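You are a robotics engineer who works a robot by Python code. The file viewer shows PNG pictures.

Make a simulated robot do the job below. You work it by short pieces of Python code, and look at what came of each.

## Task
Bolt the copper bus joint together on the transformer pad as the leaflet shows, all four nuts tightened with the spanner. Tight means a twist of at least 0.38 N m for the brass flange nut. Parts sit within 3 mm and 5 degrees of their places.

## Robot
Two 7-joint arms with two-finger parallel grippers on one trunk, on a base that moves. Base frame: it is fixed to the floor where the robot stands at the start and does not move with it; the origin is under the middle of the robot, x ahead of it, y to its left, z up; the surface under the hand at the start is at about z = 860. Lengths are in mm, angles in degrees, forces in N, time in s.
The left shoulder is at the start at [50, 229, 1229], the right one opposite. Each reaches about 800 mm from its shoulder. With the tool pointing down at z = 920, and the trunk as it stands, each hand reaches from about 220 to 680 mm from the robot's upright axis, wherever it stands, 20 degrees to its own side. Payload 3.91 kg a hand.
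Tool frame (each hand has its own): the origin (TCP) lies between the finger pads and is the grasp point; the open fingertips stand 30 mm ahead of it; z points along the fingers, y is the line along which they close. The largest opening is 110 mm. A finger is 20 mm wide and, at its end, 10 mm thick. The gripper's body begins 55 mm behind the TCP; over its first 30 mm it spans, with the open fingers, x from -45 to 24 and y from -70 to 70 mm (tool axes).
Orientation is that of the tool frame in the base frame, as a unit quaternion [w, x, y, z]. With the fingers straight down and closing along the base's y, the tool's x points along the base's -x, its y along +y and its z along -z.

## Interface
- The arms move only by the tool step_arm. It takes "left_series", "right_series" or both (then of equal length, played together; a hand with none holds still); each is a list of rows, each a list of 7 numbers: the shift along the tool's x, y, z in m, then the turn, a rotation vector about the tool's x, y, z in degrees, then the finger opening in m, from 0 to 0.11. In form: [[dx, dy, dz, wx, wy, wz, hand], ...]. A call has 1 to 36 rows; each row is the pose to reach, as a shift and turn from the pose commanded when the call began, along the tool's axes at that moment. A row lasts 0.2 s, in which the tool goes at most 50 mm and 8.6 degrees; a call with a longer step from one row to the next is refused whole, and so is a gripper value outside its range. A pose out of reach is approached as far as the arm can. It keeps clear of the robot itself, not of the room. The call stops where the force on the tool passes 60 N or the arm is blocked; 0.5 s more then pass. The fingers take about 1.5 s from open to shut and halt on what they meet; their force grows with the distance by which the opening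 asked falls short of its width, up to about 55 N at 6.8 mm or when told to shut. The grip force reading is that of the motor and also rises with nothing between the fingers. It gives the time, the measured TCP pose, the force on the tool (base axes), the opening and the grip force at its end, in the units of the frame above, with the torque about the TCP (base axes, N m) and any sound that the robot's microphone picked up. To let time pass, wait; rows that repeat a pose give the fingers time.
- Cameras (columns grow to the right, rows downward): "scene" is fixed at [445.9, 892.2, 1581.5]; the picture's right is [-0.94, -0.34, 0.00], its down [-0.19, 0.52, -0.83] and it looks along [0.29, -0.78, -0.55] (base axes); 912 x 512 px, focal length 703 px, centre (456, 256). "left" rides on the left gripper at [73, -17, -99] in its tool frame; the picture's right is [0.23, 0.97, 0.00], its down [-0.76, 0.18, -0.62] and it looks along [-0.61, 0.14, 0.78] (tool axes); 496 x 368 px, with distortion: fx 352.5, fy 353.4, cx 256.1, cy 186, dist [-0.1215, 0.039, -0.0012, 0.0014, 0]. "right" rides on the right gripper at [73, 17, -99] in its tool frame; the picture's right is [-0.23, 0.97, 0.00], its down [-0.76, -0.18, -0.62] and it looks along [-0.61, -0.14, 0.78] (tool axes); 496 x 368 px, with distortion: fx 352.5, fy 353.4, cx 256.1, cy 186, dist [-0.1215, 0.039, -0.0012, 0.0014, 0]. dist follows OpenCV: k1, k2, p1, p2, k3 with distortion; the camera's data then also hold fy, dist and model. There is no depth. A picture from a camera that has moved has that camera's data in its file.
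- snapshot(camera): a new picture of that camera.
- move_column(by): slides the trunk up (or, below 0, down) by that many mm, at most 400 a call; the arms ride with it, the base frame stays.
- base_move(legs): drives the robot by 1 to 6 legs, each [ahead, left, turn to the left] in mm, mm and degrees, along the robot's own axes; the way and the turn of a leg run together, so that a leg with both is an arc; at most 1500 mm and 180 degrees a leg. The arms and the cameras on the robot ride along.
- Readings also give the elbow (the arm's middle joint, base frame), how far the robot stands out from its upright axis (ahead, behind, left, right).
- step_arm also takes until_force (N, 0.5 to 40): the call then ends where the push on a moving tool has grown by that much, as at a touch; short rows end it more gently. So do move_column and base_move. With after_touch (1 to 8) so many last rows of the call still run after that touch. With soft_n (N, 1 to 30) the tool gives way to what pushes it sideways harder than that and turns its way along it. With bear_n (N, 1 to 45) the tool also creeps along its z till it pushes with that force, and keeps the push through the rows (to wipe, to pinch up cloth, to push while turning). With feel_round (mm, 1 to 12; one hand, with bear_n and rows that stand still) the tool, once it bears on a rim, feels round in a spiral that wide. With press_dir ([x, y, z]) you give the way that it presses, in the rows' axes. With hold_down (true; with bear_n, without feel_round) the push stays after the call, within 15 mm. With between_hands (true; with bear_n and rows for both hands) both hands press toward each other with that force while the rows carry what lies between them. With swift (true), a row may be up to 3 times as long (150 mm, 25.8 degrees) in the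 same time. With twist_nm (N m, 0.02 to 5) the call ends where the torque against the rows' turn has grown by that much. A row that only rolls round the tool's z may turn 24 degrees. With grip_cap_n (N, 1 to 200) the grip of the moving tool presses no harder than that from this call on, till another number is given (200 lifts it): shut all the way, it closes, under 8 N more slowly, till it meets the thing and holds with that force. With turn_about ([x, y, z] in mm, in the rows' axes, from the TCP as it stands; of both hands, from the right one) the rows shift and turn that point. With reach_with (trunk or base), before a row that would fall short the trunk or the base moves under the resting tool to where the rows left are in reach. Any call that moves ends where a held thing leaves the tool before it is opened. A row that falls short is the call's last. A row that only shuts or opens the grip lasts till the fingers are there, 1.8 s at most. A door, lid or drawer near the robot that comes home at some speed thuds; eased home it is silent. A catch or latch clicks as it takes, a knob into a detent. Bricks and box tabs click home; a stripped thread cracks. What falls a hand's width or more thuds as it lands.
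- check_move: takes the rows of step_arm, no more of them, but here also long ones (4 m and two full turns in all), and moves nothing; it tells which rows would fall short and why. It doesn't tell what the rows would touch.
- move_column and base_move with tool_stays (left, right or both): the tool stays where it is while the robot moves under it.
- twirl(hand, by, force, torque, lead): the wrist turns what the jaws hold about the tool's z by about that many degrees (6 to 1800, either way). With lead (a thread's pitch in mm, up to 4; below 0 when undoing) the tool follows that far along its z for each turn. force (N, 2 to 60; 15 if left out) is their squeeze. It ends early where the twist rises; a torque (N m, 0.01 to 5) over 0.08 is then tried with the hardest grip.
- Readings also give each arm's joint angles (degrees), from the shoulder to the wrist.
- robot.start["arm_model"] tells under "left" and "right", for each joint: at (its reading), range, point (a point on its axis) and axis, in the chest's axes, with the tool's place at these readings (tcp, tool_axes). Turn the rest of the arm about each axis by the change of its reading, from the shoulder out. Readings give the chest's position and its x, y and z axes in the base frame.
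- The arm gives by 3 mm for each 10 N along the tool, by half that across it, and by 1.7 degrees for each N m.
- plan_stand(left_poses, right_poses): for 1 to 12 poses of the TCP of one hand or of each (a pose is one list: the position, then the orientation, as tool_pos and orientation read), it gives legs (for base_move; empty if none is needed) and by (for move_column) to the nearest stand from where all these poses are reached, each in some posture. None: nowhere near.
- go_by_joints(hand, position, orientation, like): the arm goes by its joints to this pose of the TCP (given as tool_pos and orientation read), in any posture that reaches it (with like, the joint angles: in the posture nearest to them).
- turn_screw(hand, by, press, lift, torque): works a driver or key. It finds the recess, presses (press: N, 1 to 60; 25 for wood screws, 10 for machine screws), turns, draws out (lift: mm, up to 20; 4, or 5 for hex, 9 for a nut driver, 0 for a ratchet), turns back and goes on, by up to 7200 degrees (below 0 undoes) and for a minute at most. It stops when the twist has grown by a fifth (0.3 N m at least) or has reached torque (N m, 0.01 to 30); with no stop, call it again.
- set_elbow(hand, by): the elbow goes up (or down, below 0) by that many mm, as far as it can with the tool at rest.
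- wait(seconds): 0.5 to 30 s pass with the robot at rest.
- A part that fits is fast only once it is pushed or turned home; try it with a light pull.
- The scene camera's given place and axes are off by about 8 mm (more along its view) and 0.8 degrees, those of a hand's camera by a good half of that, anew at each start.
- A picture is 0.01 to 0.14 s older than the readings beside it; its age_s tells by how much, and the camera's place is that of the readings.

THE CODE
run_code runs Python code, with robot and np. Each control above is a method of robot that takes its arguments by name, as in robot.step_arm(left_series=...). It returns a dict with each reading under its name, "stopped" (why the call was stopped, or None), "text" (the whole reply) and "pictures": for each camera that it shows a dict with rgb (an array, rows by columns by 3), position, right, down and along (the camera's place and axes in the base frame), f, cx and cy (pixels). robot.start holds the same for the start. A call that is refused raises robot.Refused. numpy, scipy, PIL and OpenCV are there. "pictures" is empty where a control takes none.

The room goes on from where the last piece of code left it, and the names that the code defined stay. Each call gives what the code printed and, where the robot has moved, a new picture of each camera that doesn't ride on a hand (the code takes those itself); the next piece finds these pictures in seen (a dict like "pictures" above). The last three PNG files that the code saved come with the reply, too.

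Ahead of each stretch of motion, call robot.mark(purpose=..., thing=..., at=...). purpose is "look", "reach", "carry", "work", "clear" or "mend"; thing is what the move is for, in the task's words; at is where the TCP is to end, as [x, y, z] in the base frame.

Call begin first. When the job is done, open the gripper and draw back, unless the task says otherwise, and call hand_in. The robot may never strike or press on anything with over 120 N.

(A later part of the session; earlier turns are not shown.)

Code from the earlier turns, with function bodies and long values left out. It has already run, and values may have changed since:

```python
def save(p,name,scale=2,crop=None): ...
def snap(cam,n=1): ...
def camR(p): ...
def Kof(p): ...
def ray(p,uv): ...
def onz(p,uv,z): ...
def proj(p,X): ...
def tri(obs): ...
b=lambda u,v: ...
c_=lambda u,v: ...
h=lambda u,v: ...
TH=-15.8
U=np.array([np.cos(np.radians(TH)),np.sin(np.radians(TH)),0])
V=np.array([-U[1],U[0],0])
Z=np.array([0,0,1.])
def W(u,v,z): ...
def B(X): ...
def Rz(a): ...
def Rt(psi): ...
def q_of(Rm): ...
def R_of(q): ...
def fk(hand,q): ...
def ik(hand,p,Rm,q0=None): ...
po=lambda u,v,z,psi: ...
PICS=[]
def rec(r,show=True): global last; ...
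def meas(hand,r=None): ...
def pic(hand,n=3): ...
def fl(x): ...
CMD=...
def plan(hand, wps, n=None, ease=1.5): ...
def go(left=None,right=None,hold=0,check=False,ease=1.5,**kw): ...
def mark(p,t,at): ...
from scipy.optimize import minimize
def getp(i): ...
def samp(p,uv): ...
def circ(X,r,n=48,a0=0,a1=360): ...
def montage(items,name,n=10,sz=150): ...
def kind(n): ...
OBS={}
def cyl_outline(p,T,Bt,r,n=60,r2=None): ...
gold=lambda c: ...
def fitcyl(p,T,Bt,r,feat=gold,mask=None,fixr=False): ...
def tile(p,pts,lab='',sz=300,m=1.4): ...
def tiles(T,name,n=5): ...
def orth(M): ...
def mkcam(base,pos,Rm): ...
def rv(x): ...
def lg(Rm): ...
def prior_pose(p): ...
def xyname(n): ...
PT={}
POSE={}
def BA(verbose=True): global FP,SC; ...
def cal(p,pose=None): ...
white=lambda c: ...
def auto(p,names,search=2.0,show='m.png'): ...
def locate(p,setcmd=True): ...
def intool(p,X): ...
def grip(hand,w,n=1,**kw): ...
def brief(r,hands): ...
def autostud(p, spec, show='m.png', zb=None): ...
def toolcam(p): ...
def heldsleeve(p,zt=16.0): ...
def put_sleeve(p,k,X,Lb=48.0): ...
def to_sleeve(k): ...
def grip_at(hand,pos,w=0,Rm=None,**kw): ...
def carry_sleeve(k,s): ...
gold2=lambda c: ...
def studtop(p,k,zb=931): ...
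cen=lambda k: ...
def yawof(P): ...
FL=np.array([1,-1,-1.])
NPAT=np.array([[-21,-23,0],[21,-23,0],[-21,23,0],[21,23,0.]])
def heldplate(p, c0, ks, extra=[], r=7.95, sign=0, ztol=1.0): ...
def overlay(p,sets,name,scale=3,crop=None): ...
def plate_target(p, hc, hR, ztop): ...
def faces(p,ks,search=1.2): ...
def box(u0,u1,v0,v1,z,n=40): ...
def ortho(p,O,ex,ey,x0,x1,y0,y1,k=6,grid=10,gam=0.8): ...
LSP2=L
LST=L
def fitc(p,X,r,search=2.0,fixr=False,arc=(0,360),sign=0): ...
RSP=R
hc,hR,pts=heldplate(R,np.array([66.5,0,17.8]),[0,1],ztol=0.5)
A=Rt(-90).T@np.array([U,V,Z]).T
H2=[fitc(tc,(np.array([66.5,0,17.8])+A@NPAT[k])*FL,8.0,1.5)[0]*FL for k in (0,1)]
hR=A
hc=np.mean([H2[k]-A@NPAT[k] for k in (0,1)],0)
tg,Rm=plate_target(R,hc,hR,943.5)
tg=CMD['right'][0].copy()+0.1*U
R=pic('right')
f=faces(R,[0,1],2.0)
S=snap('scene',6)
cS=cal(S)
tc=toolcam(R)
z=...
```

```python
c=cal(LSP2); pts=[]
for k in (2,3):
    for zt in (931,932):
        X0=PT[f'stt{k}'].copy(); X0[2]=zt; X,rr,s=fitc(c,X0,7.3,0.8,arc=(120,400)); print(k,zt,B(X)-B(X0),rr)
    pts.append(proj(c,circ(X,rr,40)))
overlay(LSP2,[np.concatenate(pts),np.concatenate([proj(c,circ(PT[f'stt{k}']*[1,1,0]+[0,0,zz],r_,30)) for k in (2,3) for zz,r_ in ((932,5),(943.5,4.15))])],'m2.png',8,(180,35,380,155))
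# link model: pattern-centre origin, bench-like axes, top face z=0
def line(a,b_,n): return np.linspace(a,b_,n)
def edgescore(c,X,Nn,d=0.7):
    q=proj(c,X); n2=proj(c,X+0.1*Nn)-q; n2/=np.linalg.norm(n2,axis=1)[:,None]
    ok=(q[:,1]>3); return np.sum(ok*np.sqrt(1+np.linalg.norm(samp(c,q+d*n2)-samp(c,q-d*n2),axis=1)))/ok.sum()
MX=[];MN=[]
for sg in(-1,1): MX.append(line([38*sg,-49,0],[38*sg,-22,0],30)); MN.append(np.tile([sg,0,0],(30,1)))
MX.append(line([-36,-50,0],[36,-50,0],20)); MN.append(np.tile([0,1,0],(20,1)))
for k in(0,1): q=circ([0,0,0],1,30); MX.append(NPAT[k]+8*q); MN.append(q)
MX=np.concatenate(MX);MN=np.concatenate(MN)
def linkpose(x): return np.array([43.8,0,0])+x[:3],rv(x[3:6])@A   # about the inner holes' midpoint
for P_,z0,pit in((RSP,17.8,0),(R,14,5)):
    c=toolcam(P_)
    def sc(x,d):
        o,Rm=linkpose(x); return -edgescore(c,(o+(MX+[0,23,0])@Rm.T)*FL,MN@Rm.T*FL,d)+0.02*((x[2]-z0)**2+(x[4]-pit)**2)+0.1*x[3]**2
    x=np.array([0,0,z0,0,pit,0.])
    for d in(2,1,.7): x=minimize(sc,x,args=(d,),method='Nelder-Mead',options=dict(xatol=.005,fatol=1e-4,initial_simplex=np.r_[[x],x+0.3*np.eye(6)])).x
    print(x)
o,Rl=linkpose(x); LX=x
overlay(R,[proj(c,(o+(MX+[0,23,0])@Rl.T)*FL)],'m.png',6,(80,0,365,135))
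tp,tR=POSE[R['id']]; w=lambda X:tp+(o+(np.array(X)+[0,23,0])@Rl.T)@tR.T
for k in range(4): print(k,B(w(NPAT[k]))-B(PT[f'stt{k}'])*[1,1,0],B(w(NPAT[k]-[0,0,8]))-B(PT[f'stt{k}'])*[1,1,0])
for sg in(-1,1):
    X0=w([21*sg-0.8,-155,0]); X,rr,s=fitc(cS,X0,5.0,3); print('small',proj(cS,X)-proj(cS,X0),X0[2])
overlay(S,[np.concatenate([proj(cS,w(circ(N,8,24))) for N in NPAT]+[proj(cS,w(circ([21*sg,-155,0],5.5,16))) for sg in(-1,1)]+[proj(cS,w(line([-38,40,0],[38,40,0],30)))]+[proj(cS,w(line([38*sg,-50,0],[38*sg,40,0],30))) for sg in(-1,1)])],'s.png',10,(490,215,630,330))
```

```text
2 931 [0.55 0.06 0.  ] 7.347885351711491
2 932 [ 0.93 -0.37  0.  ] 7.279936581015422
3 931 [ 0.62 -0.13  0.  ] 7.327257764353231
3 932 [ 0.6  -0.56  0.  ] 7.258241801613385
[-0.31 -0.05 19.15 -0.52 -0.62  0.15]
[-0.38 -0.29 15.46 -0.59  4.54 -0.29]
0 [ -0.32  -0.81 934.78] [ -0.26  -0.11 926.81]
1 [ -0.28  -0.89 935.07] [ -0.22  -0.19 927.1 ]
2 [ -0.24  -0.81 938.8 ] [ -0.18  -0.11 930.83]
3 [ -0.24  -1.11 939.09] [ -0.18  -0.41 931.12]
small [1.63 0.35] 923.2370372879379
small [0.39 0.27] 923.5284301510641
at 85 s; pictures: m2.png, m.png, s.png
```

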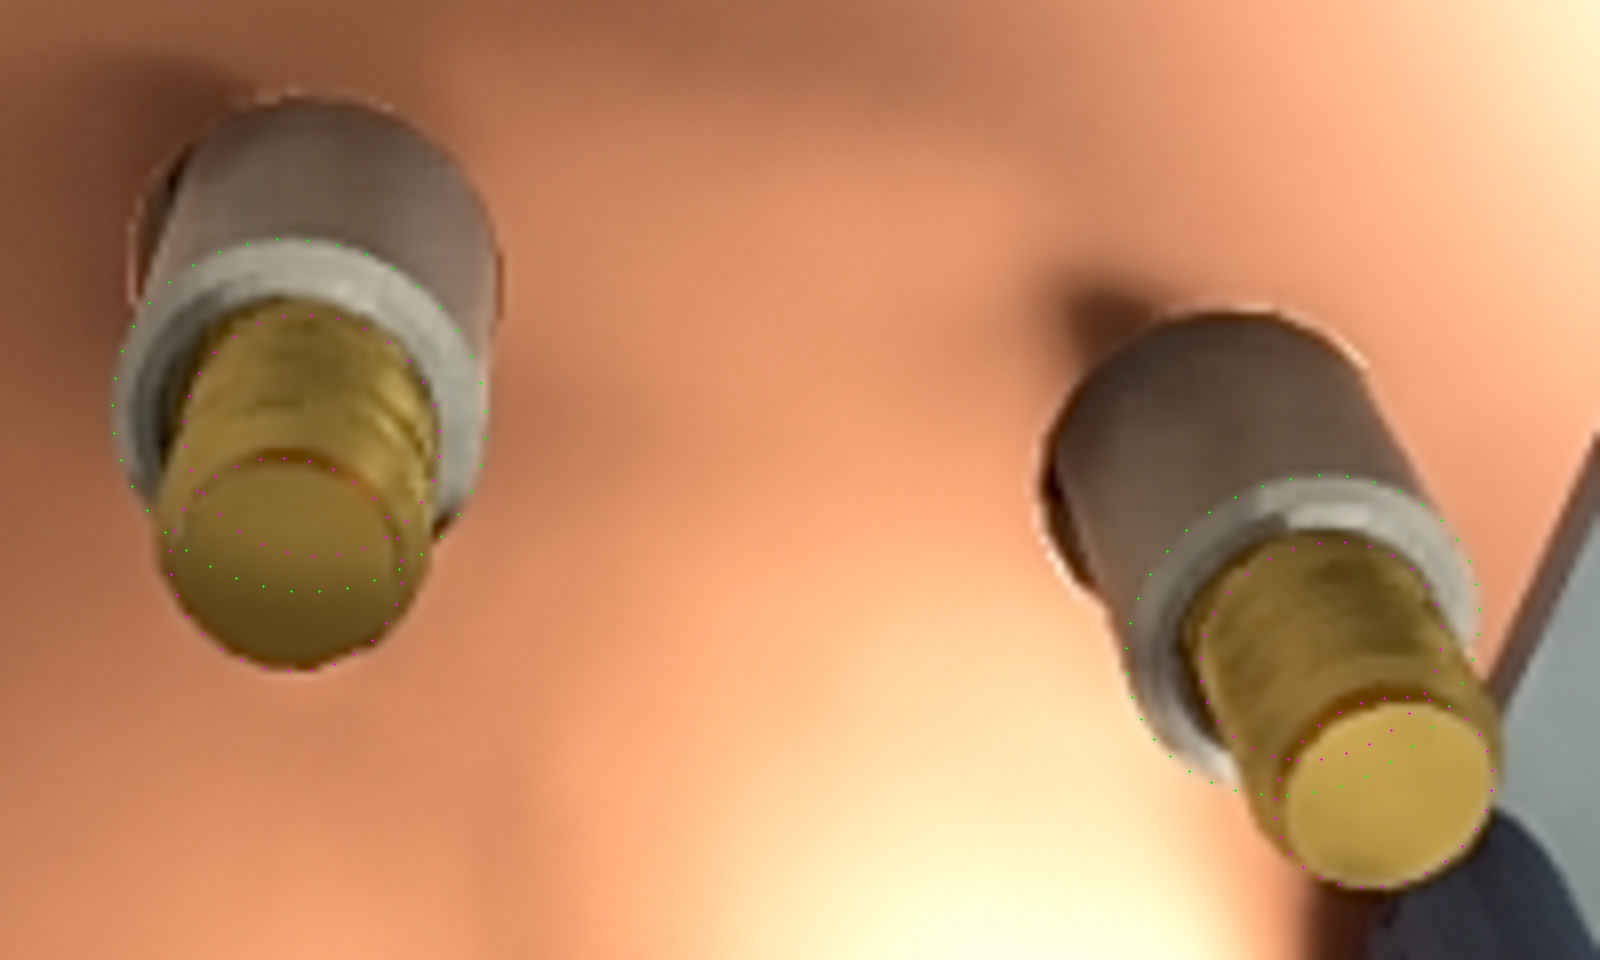

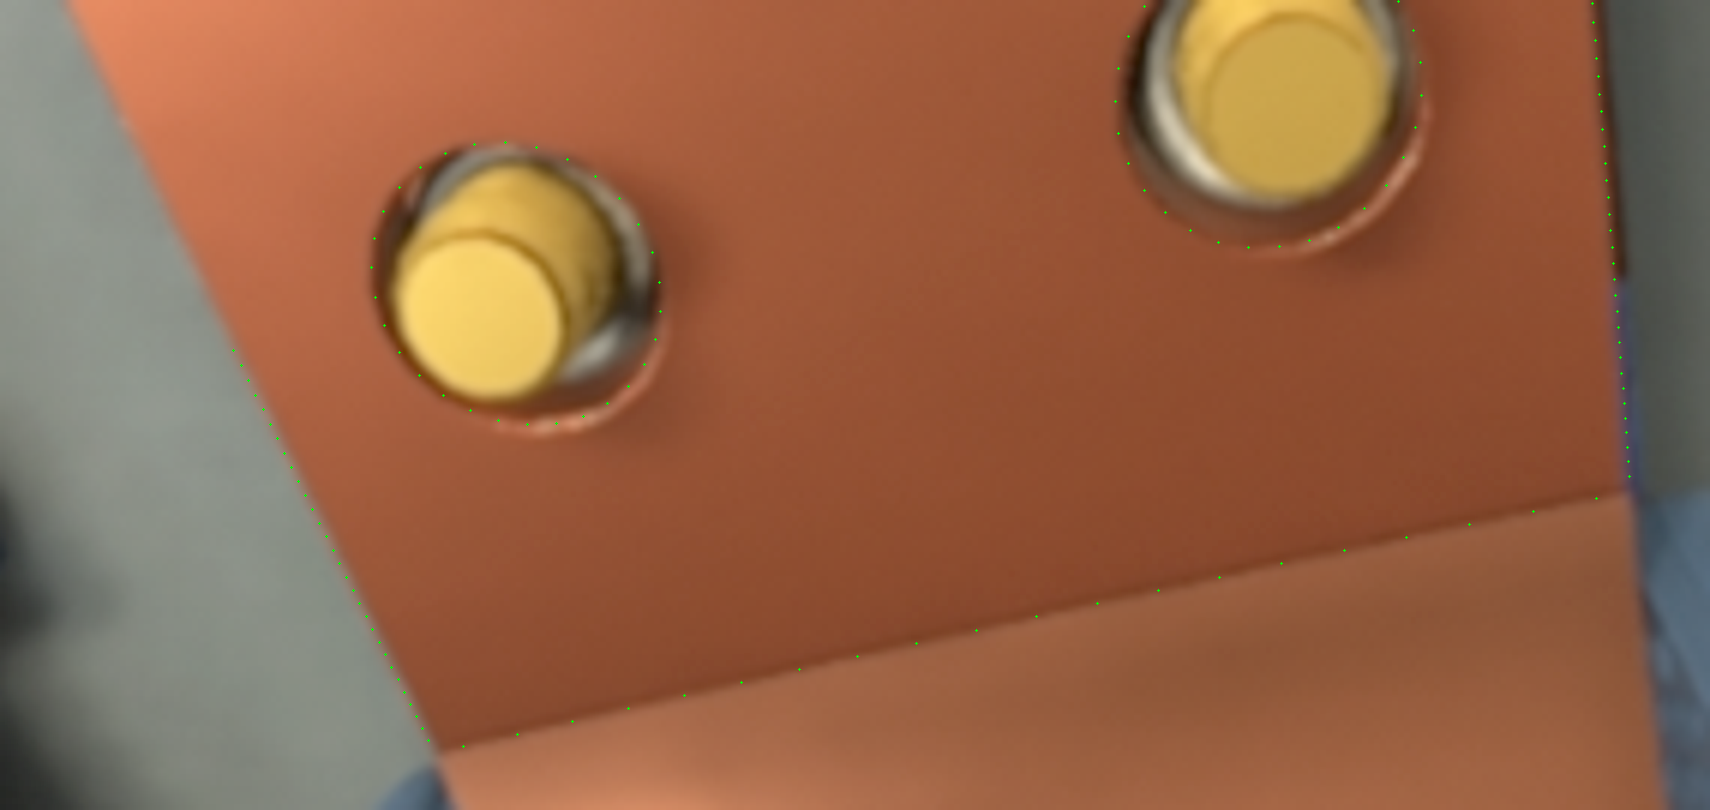

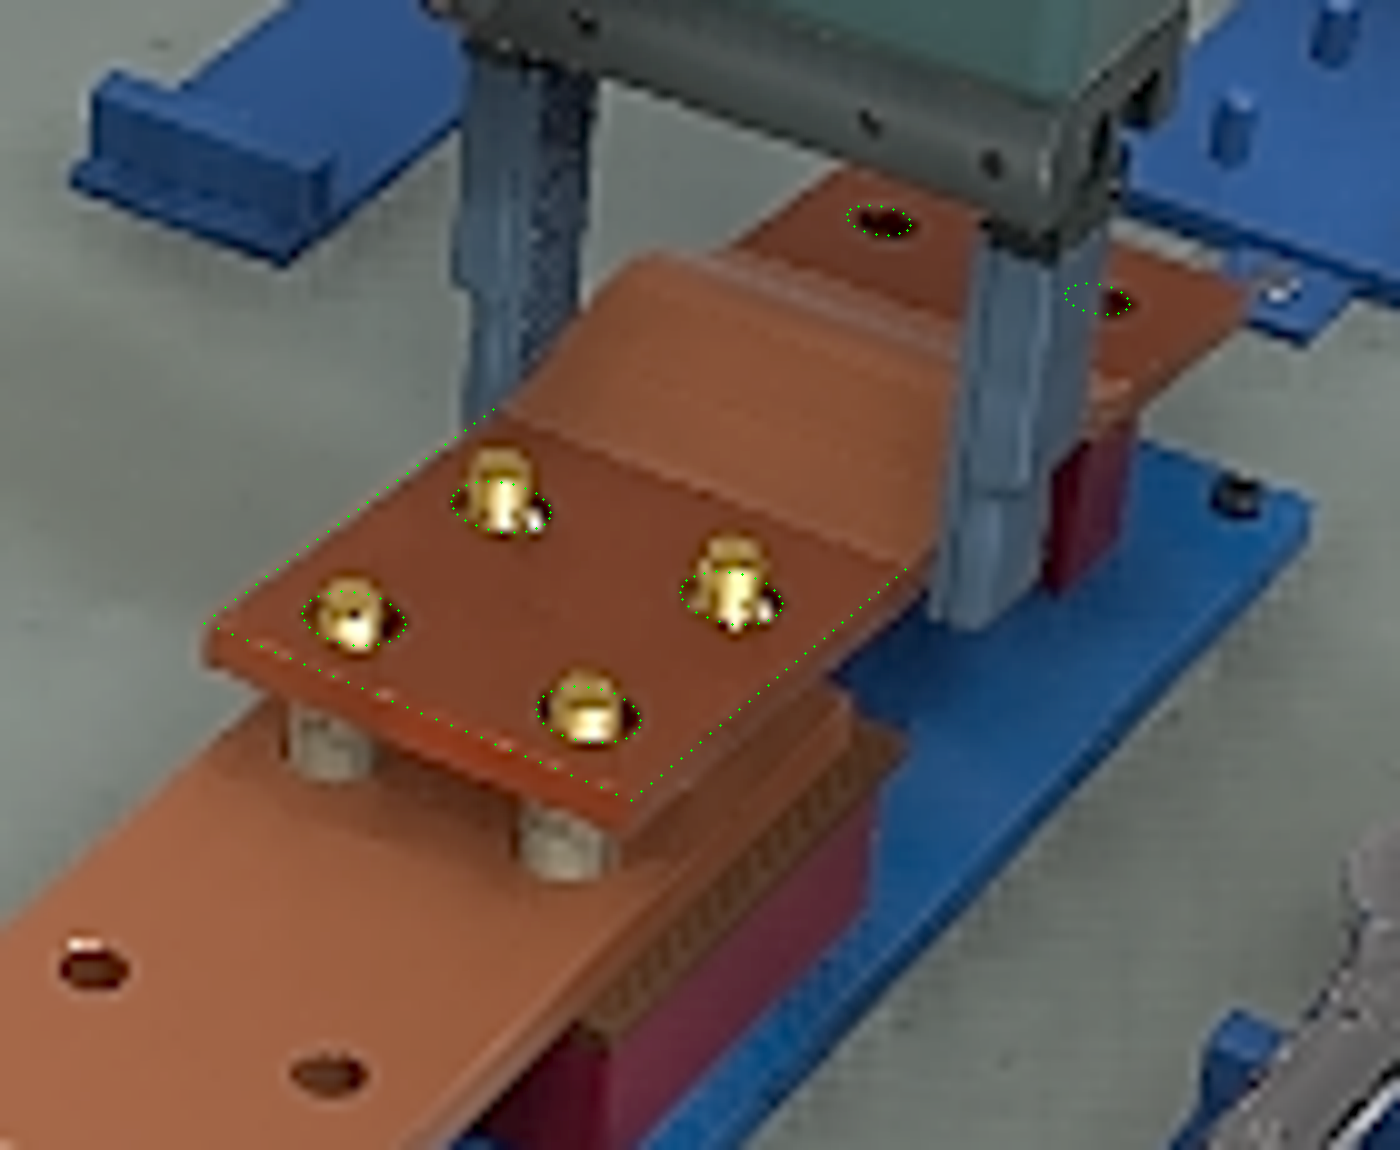

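```python
CMD['right'][0]=tp.copy()
piv=w([0,-23,-4]); sh=0.7*U+0.25*V
dRm=rv(-4.7*U); print((dRm@tR@Rl@Z)@np.array([U,V]).T*57.3)
tg=piv+sh+dRm@(tp-piv)
mark('mend','flexible link',tg)
r=go(right=[(tp+sh+[0,0,0.3],None,0,0.5),(tg,dRm@CMD['right'][1],0,1.0)],ease=1,until_force=6)
R=pic('right'); c=toolcam(R)
def linkfit(P_,x):
    c=toolcam(P_); x0=x.copy()
    def sc(x,d):
        o,Rm=linkpose(x); return -edgescore(c,(o+(MX+[0,23,0])@Rm.T)*FL,MN@Rm.T*FL,d)+0.02*((x[2]-x0[2])**2+(x[4]-x0[4])**2)+0.1*x[3]**2
    for d in(3,2,1,.7): x=minimize(sc,x,args=(d,),method='Nelder-Mead',options=dict(xatol=.005,fatol=1e-4,initial_simplex=np.r_[[x],x+0.3*np.eye(6)])).x
    return x
print(LX,linkfit(R,LX))
S=snap('scene',4); save(S,'s.png',8,(490,215,630,330)); save(R,'r.png',5,(130,0,365,135))
```

```text
[-0.44 -0.31]
t87.0 right B[ -4.67 -64.3  954.1 ] d[-1.13 -0.94  0.54] dR[ 0.03 -0.06 -0.04] F[0.8, 1.6, -9.9] T[0.07, 0.03, 0.01] w75.9 g55.2 q[99, 14, -98, 97, -83, 88, -8] ch1130.3
[-0.38 -0.29 15.46 -0.59  4.54 -0.29] [-0.43 -0.27 15.74 -0.47  4.13 -0.21]
at 87 s; pictures: scene, s.png, r.png
```

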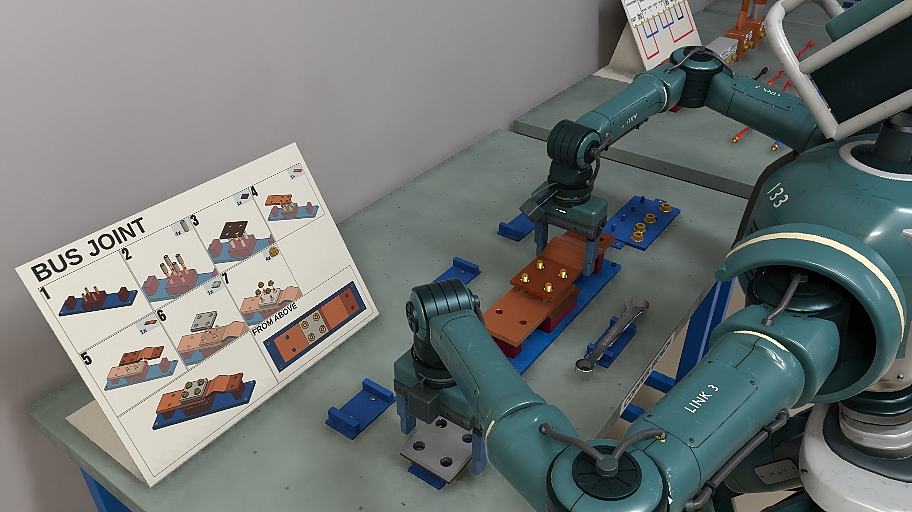

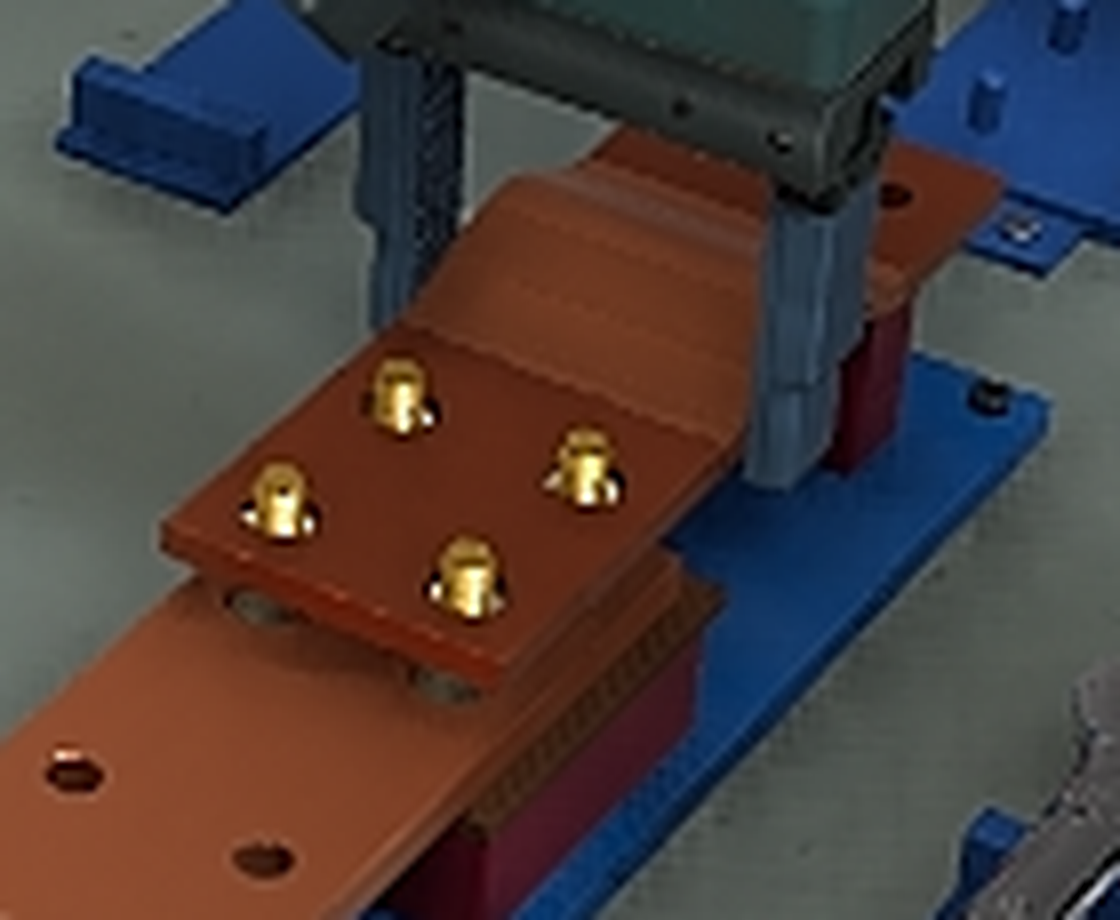

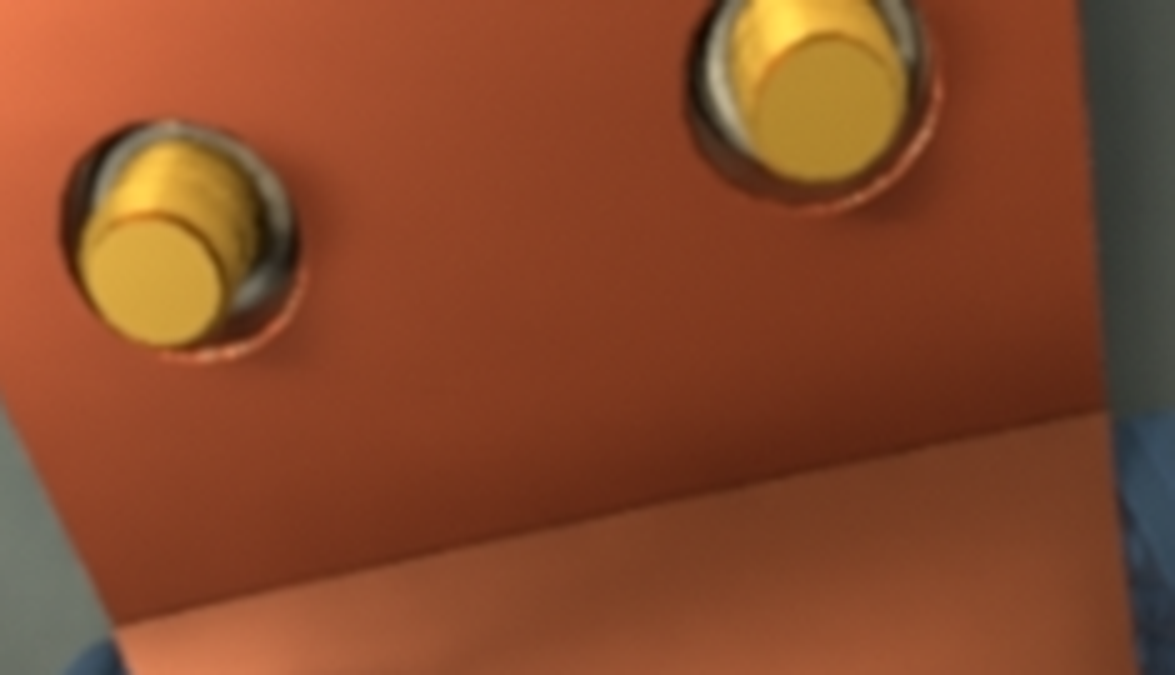

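```python
p=CMD['right'][0]+0.25*V; tg=p-[0,0,15.5]
mark('carry','flexible link',tg)
r=go(right=[(p-[0,0,11],None,0,3.5),(tg,None,0,2)],ease=1,until_force=10)
R=pic('right'); x=linkfit(R,LX); print(x); o,Rl=linkpose(x)
f=faces(R,[0,1],2.0); locate(R,False); tp,tR=POSE[R['id']]; print([B(w(N)) for N in NPAT])
S=snap('scene',4); save(S,'s.png',8,(470,215,630,360)); save(R,'r.png',2)
```

```text
t88.6 right B[ -4.1 -63.  939.2] d[-0.56  0.12  1.14] dR[ 0.03 -0.06 -0.04] F[1.1, 0.2, -4.1] T[0.23, 0.05, 0.01] w75.9 g55.6 q[98, 14, -99, 96, -84, 87, -8] ch1130.4
[-0.8   0.05 15.74  0.16  5.17  0.15]
located [ -3.99 -63.28 940.1 ] vs cmd [-0.44 -0.17  2.05] [-0.01  0.02 -0.03] res [-0.2 -0.   0.3  0.3 -0.2 -1.1  1.   0.1 -0.1 -0.1]
[array([-24.54, -21.47, 920.92]), array([ 17.46, -21.98, 920.83]), array([-23.98,  24.52, 921.28]), array([ 18.02,  24.01, 921.19])]
at 89 s; pictures: scene, s.png, r.png
```

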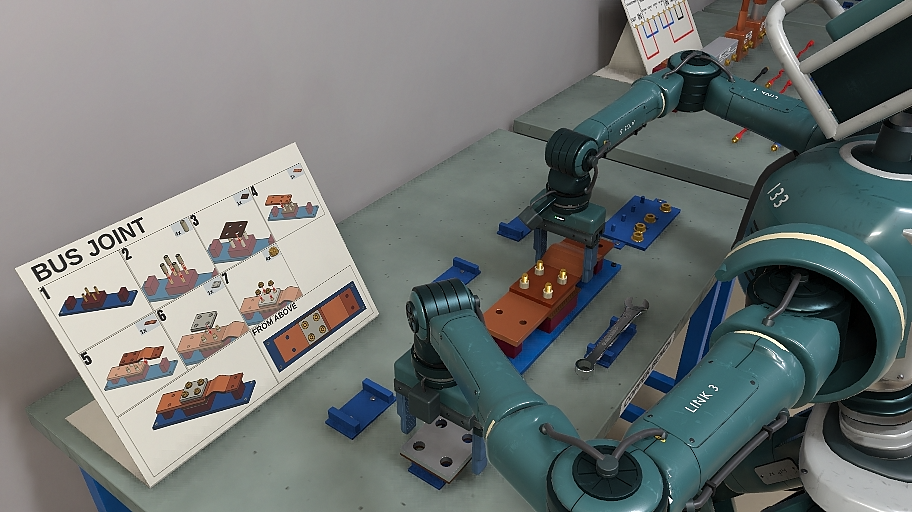

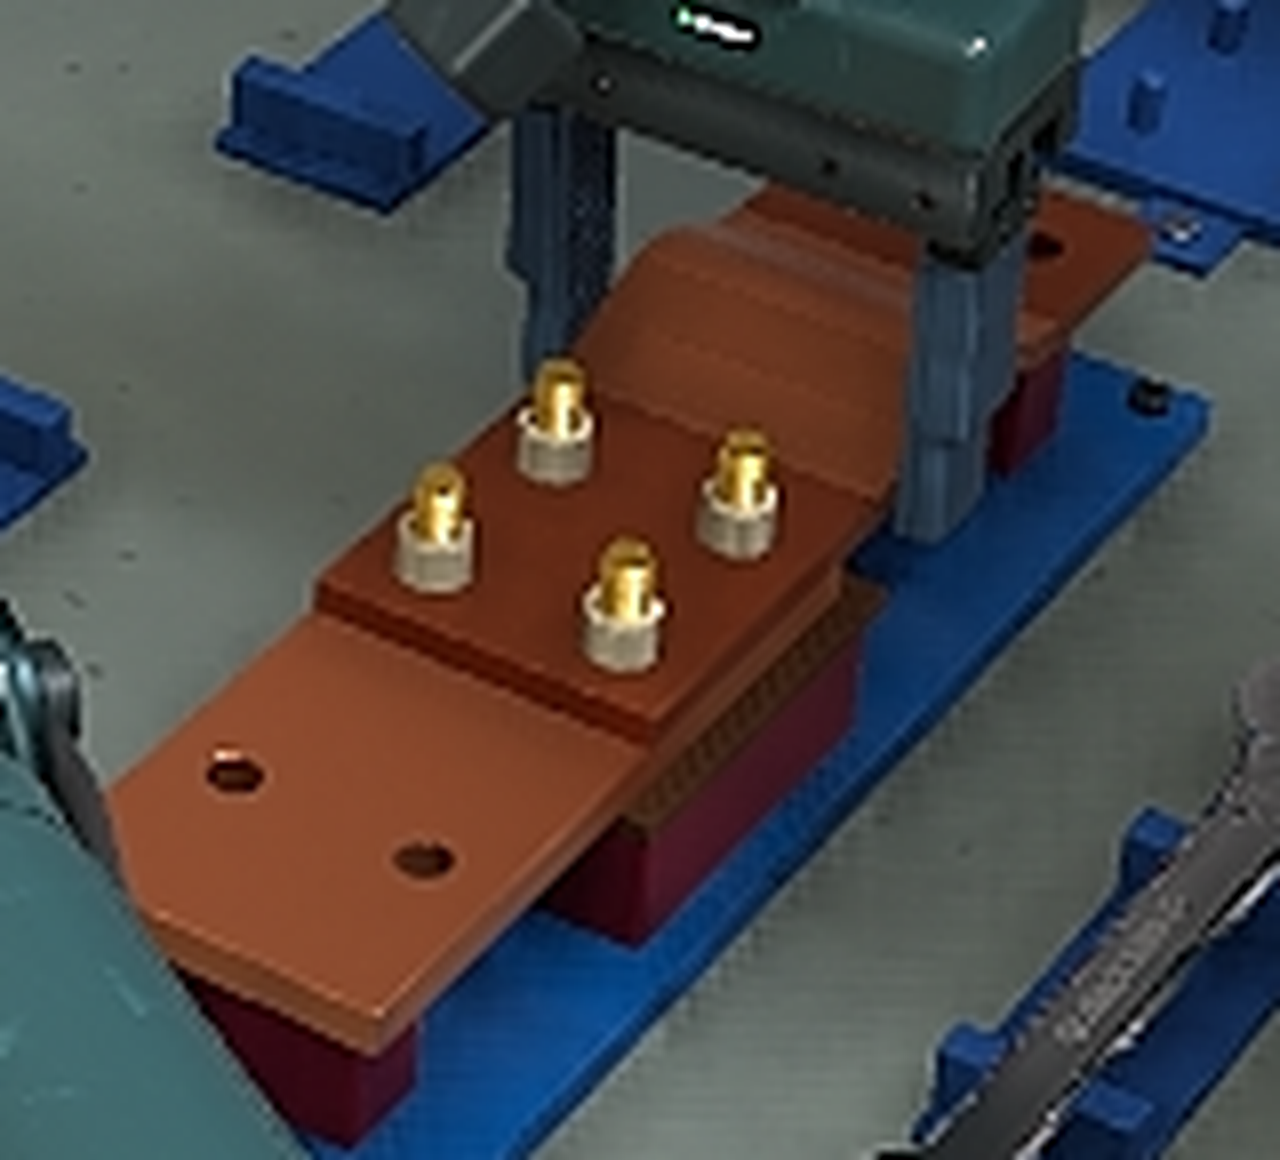

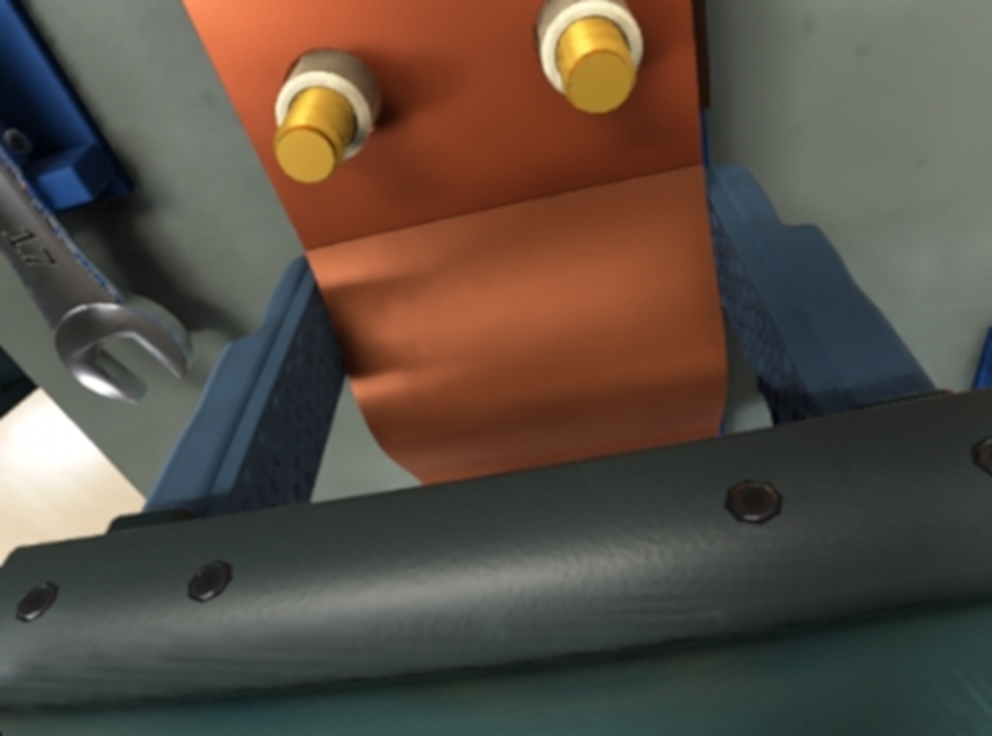

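```python
def hexpts(X,phi,af=17.0,n=7,e=0.85):
    P=[];Nn=[]
    for k in range(6):
        a=np.radians(phi+TH+60*k); nn=np.array([np.cos(a),np.sin(a),0]); t=np.array([-nn[1],nn[0],0])
        for s in np.linspace(-e,e,n): P.append(np.array(X)+nn*af/2+t*s*af/2/np.sqrt(3)); Nn.append(nn)
    return np.array(P),np.array(Nn)
def fithex(c,X,af=17.0):
    # phi: bench-relative direction of a flat's normal (mod 60)
    ph=max(np.arange(0,60,1.5),key=lambda a:edgescore(c,*hexpts(X,a,af),1.0))
    sc=lambda x:-edgescore(c,*hexpts(X+[x[0],x[1],0],x[2],af+x[3]),0.7)+0.5*(x[0]**2+x[1]**2+x[3]**2)
    x=np.array([0,0,ph,0]); x=minimize(sc,x,method='Nelder-Mead',options=dict(xatol=.01,fatol=1e-4,initial_simplex=np.r_[[x],x+np.diag([.2,.2,1.5,.2])])).x
    return X+[x[0],x[1],0],x[2]%60,af+x[3]
TT=[]; NPH={}
for i,k in [(8,0),(7,0),(11,1),(14,2),(17,3)]:
    c=cal(PICS[i]); X,ph,af=fithex(c,PT[f'nut{k}']); NPH.setdefault(k,ph); print(k,B(X),B(PT[f'nut{k}']),ph,af)
    TT.append(tile(c,np.r_[proj(c,hexpts(X,ph,af,5,1)[0]),proj(c,hexpts(X-[0,0,7],ph,af,2,1)[0]),proj(c,circ(X-[0,0,9.5],11,24))],f'{k}',480,1.6))
tiles(TT,'m.png',3)
cr=lambda u,v:(120+u/3-.5,v/3-.5)
for a,b_ in [((11,cr(112,400)),(5,h(230,92))),((14,cr(114,405)),(5,h(149,115)))]:
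    X,e=tri([(cal(PICS[a[0]]),a[1]),(cal(PICS[b_[0]]),b_[1])]); print('peg',B(X),e)
```

```text
0 [ -39.81 -298.73  877.04] [ -39.76 -298.69  877.04] 30.729252990209464 17.25415738951
0 [ -39.8  -298.76  877.04] [ -39.76 -298.69  877.04] 30.37082461796927 17.29338731059448
1 [ -30.31 -332.23  877.04] [ -30.27 -332.2   877.04] 47.718994767284954 17.21073753811329
2 [ -31.77 -377.42  877.04] [ -31.8  -377.35  877.04] 4.048242993970224 17.153487206146107
3 [ -40.55 -436.28  877.04] [ -40.49 -436.26  877.04] 30.524056268973897 17.1944979233178
peg [ -40.   -343.99  873.3 ] [array([0.2, 0.6]), array([ 0.3, -0.1])]
peg [ -40.54 -390.43  872.11] [array([-0., -0.]), array([-0.,  0.])]
at 89 s; pictures: m.png
```

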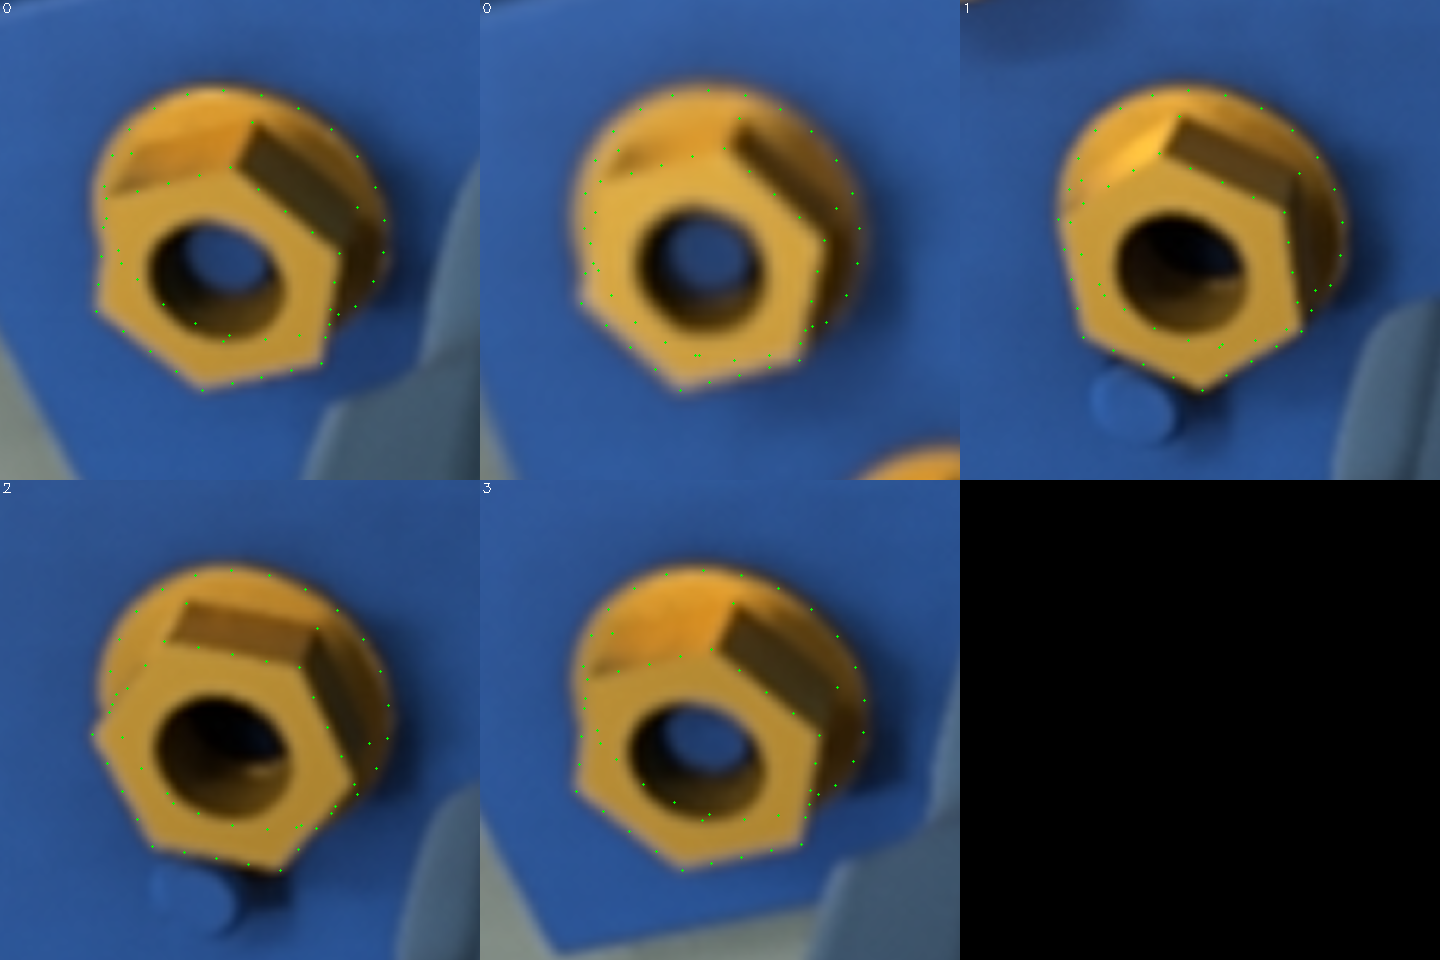

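```python
p=CMD['right'][0].copy()
mark('clear','flexible link',p+[0,0,55]); grip('right',98)
NPSI={0:-59.4,1:-102.3,2:-146,3:-119.5}
def nutgrasp(k): return PT[f'nut{k}']+[0,0,24.2]
g=nutgrasp(0)
mark('reach','first flange nut',g)
go(right=[(p+[0,0,50],None,98,30),(W(-15,-130,1000),Rt(-80),98),(W(-38,-270,985),Rt(-65),28),(g+[0,0,35],Rt(NPSI[0]),28),(g+[0,0,14],None,28,12)])
R=pic('right'); save(R,'r.png')
CMD['left'][0]=POSE[LST['id']][0].copy(); gl=cen('st').copy(); gl[2]=910.3
mark('reach','steel plate',gl)
r=grip_at('left',gl,0,grip_cap_n=200)
if r['left_finger_force']<35: r=grip('left',0)
assert 70<r['left_width']<80
S=snap('scene',6); SBEF=S; save(S,'s.png',10,(490,240,600,330))
tg=cen('stt').copy(); tg[2]=943.7+32.5+6; p=CMD['left'][0]
mark('carry','steel plate',tg)
go(left=[(p+[0,0,38],None,0,22),(W(-25,170,992),None,0,40),(tg+[0,0,10],Rt(90-0.3),0,40),(tg,None,0,6)])
L=pic('left')
hc,hR,pts=heldplate(L,np.array([0,0,20.4]),range(4),sign=1)
c=cal(L); print(B(prior_pose(L)[0]))
overlay(L,[pts,np.concatenate([proj(c,circ(PT[f'stf{k}'],4.3,24)) for k in range(4)])],'m.png',7,(170,45,370,220))
```

```text
t90.2 right B[ -3.88 -63.04 939.6 ] d[-0.34  0.08  1.54] dR[0.05 0.1  0.02] F[0.8, 0.8, 0.0] T[0.03, 0.01, 0.02] w97.7 g0.0 q[98, 14, -99, 96, -84, 87, -8] ch1130.8
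   >> None {'left_mean force': [-0.19, 0.09, 0.13], 'right_mean force': [-0.13, 0.14, -2.17]}
t92.8 right B[ -40.37 -299.51  915.3 ] d[-0.61 -0.82  0.06] dR[-0.02  0.16 -0.1 ] F[-0.4, 0.0, 0.4] T[0.0, 0.0, 0.0] w27.8 g0.0 q[93, 62, -98, 121, -92, 84, -61] ch1130.5
t94.0 left B[-52.98 333.78 911.8 ] d[-1.49  1.59  1.5 ] dR[-0.23  0.11  0.06] F[-0.1, 0.4, 0.7] T[-0.06, 0.0, -0.04] w76.0 g54.9 q[80, 83, -85, 116, -93, 86, -57] ch1130.5
t97.1 left B[ -2.96   3.11 985.3 ] d[0.61 1.08 3.1 ] dR[-0.23  0.11  0.25] F[-0.2, -0.5, -3.7] T[-0.05, 0.0, 0.06] w76.0 g55.5 q[90, 26, -82, 104, -88, 97, -12] ch1131.3
plate in tool [-0.08  0.14 20.84] [ 0.11 -0.24  0.01] res [ 0.   0.3 -0.1 -0.3  0.  -0.2  0.1  0.3]
[ -2.46   2.3  984.8 ]
at 97 s; pictures: scene, r.png, s.png, m.png
```

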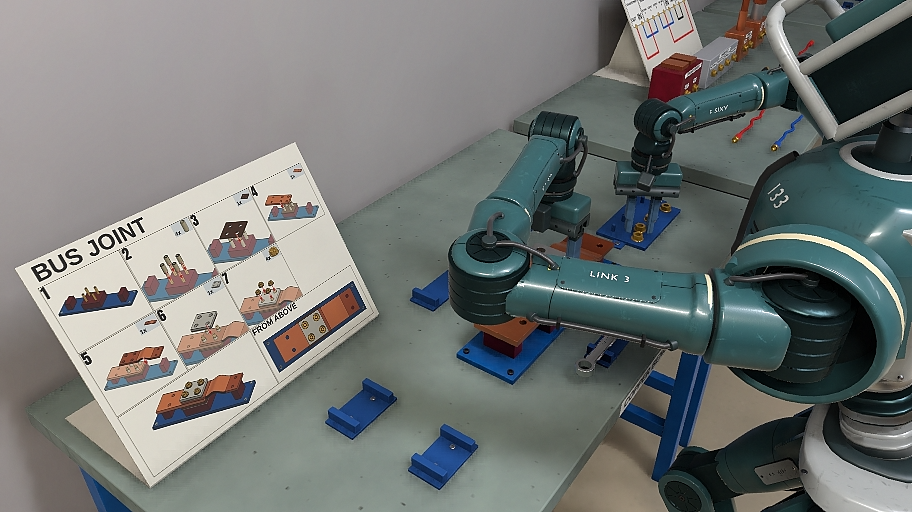

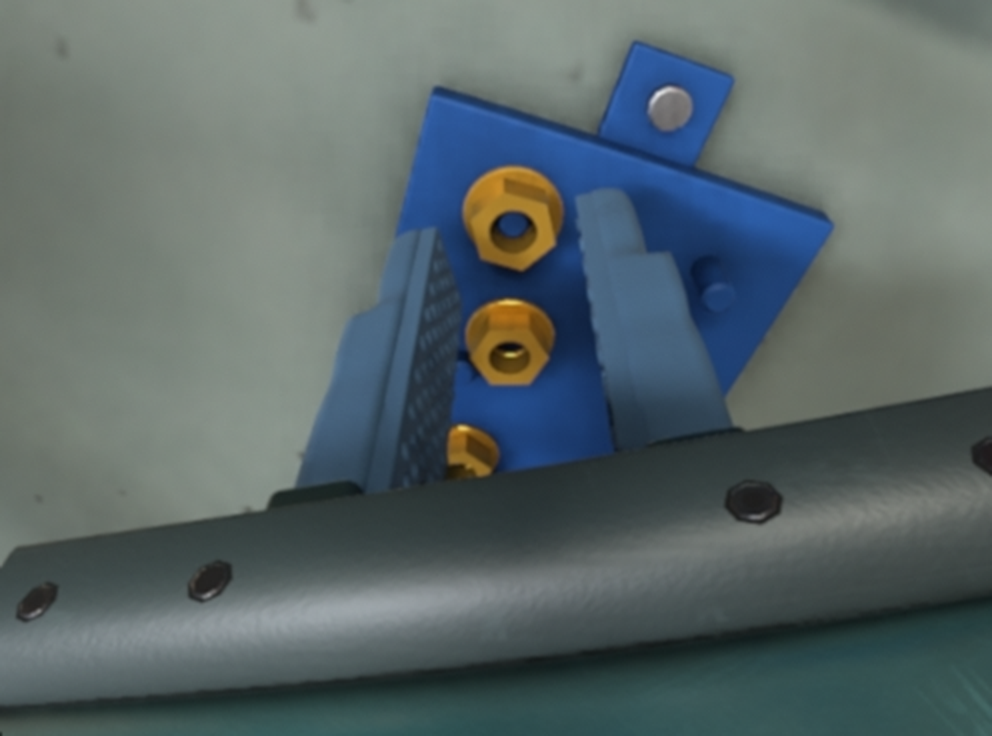

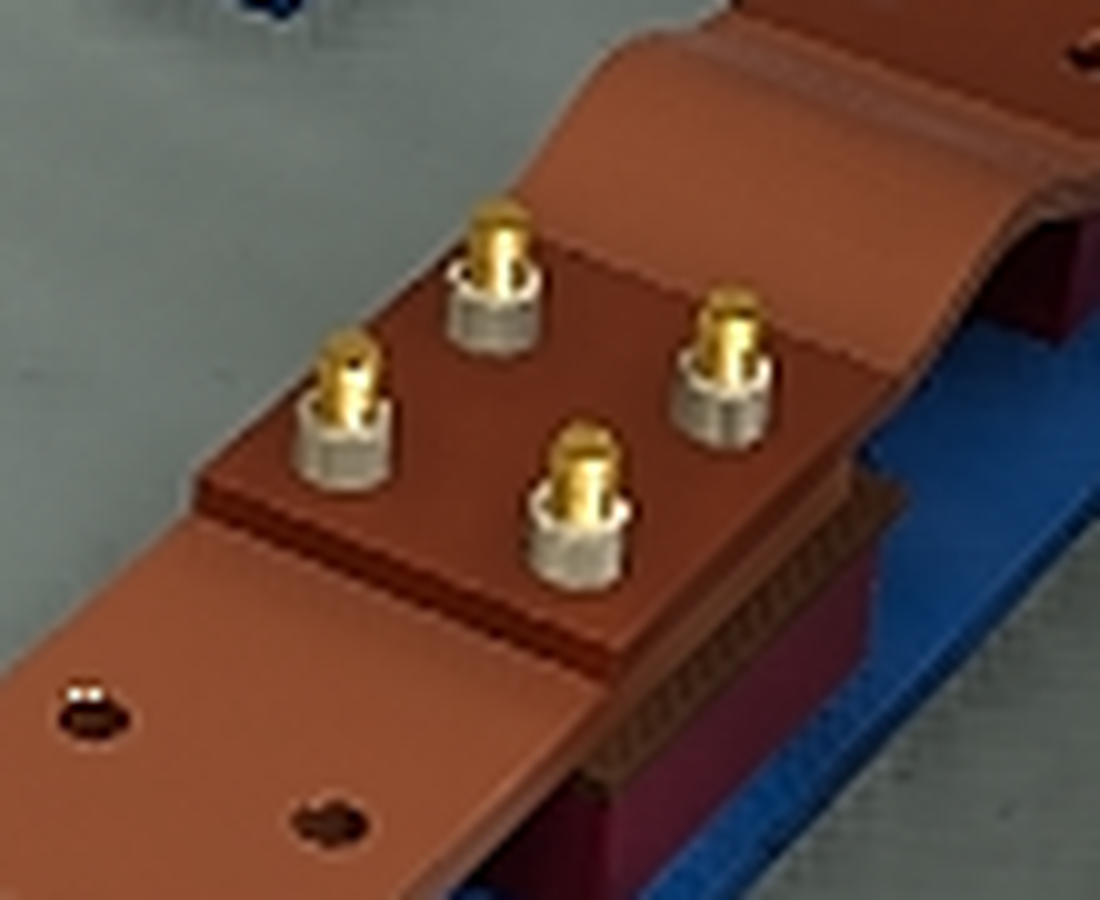

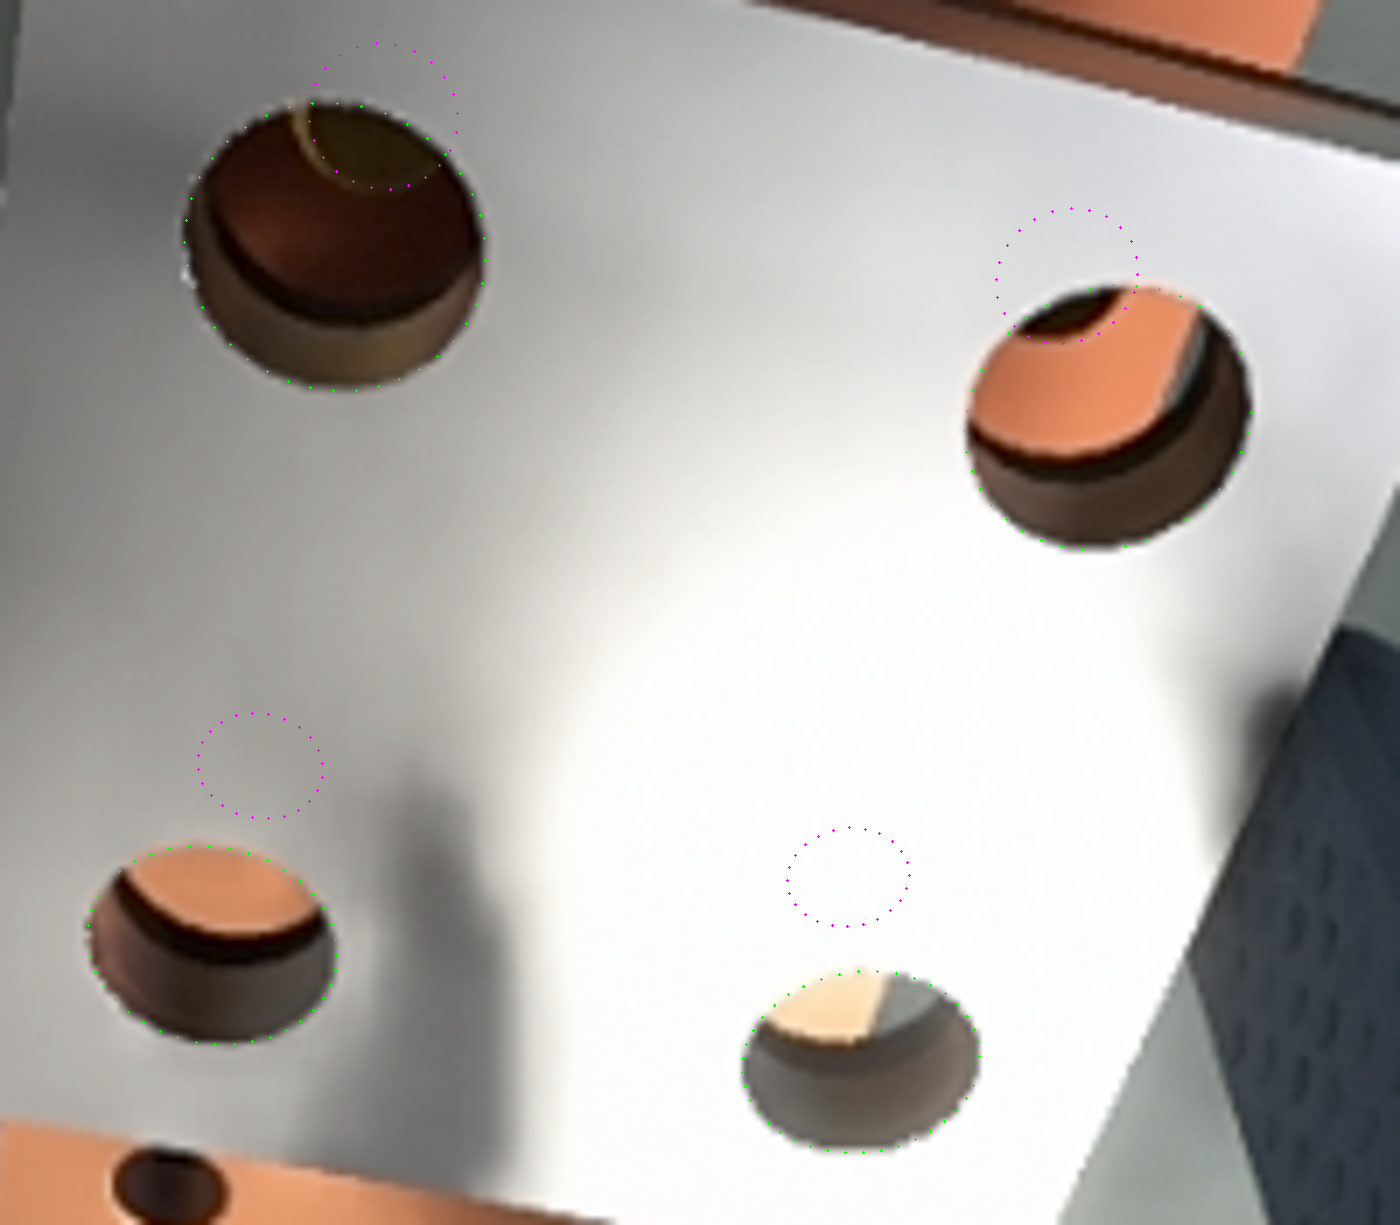

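```python
RN0=R; Rk=PICS[R['id']-1]; c=cal(Rk)
for k in (0,1):
    X0=PT[f'stt{k}'].copy(); X0[2]=931; X,rr,s=fitc(c,X0,7.3,0.8,arc=(-50,200)); print('sleeve',k,B(X)-B(X0),rr)
POSE[L['id']]=(prior_pose(L)[0]-0.3*U,prior_pose(L)[1]); CMD['left'][0]=POSE[L['id']][0].copy()
tg,Rm=plate_target(L,hc,hR,946.5); tg=tg+0.5*U
mark('carry','steel plate',tg)
go(left=[(tg+[0,0,12],Rm,0,5),(tg,Rm,0,4)],ease=1,until_force=7)
L=pic('left')
f=faces(L,range(4)); locate(L); tg,Rm=plate_target(L,hc,hR,945)
overlay(L,[pts,f],'m.png',7,(170,45,370,220))
```

```text
sleeve 0 [ 0.43 -0.12  0.  ] 7.378709828184233
sleeve 1 [ 0.25 -0.28  0.  ] 7.385443976028805
offset uv [-0.64 -0.25] yaw -0.18606146569127402 tilt [-0.04  0.02]
t98.6 left B[ -3.32   2.18 967.3 ] d[-0.41  0.13 -0.04] dR[-0.23  0.11  0.44] F[-1.0, -0.7, -4.3] T[0.01, -0.03, -0.02] w76.0 g55.3 q[89, 26, -84, 104, -90, 96, -12] ch1131.3
located [ -3.15   1.68 967.02] vs cmd [-0.25 -0.38 -0.32] [-0.22  0.12  0.35] res [ 0.1  0.8  0.7 -0.3 -0.5 -0.3 -0.6 -0.1  0.6  0.5 -0.1 -0.   0.  -0.6]
offset uv [-0.26  0.37] yaw -0.16154597192322165 tilt [-0.06  0.01]
at 99 s; pictures: scene, m.png
```

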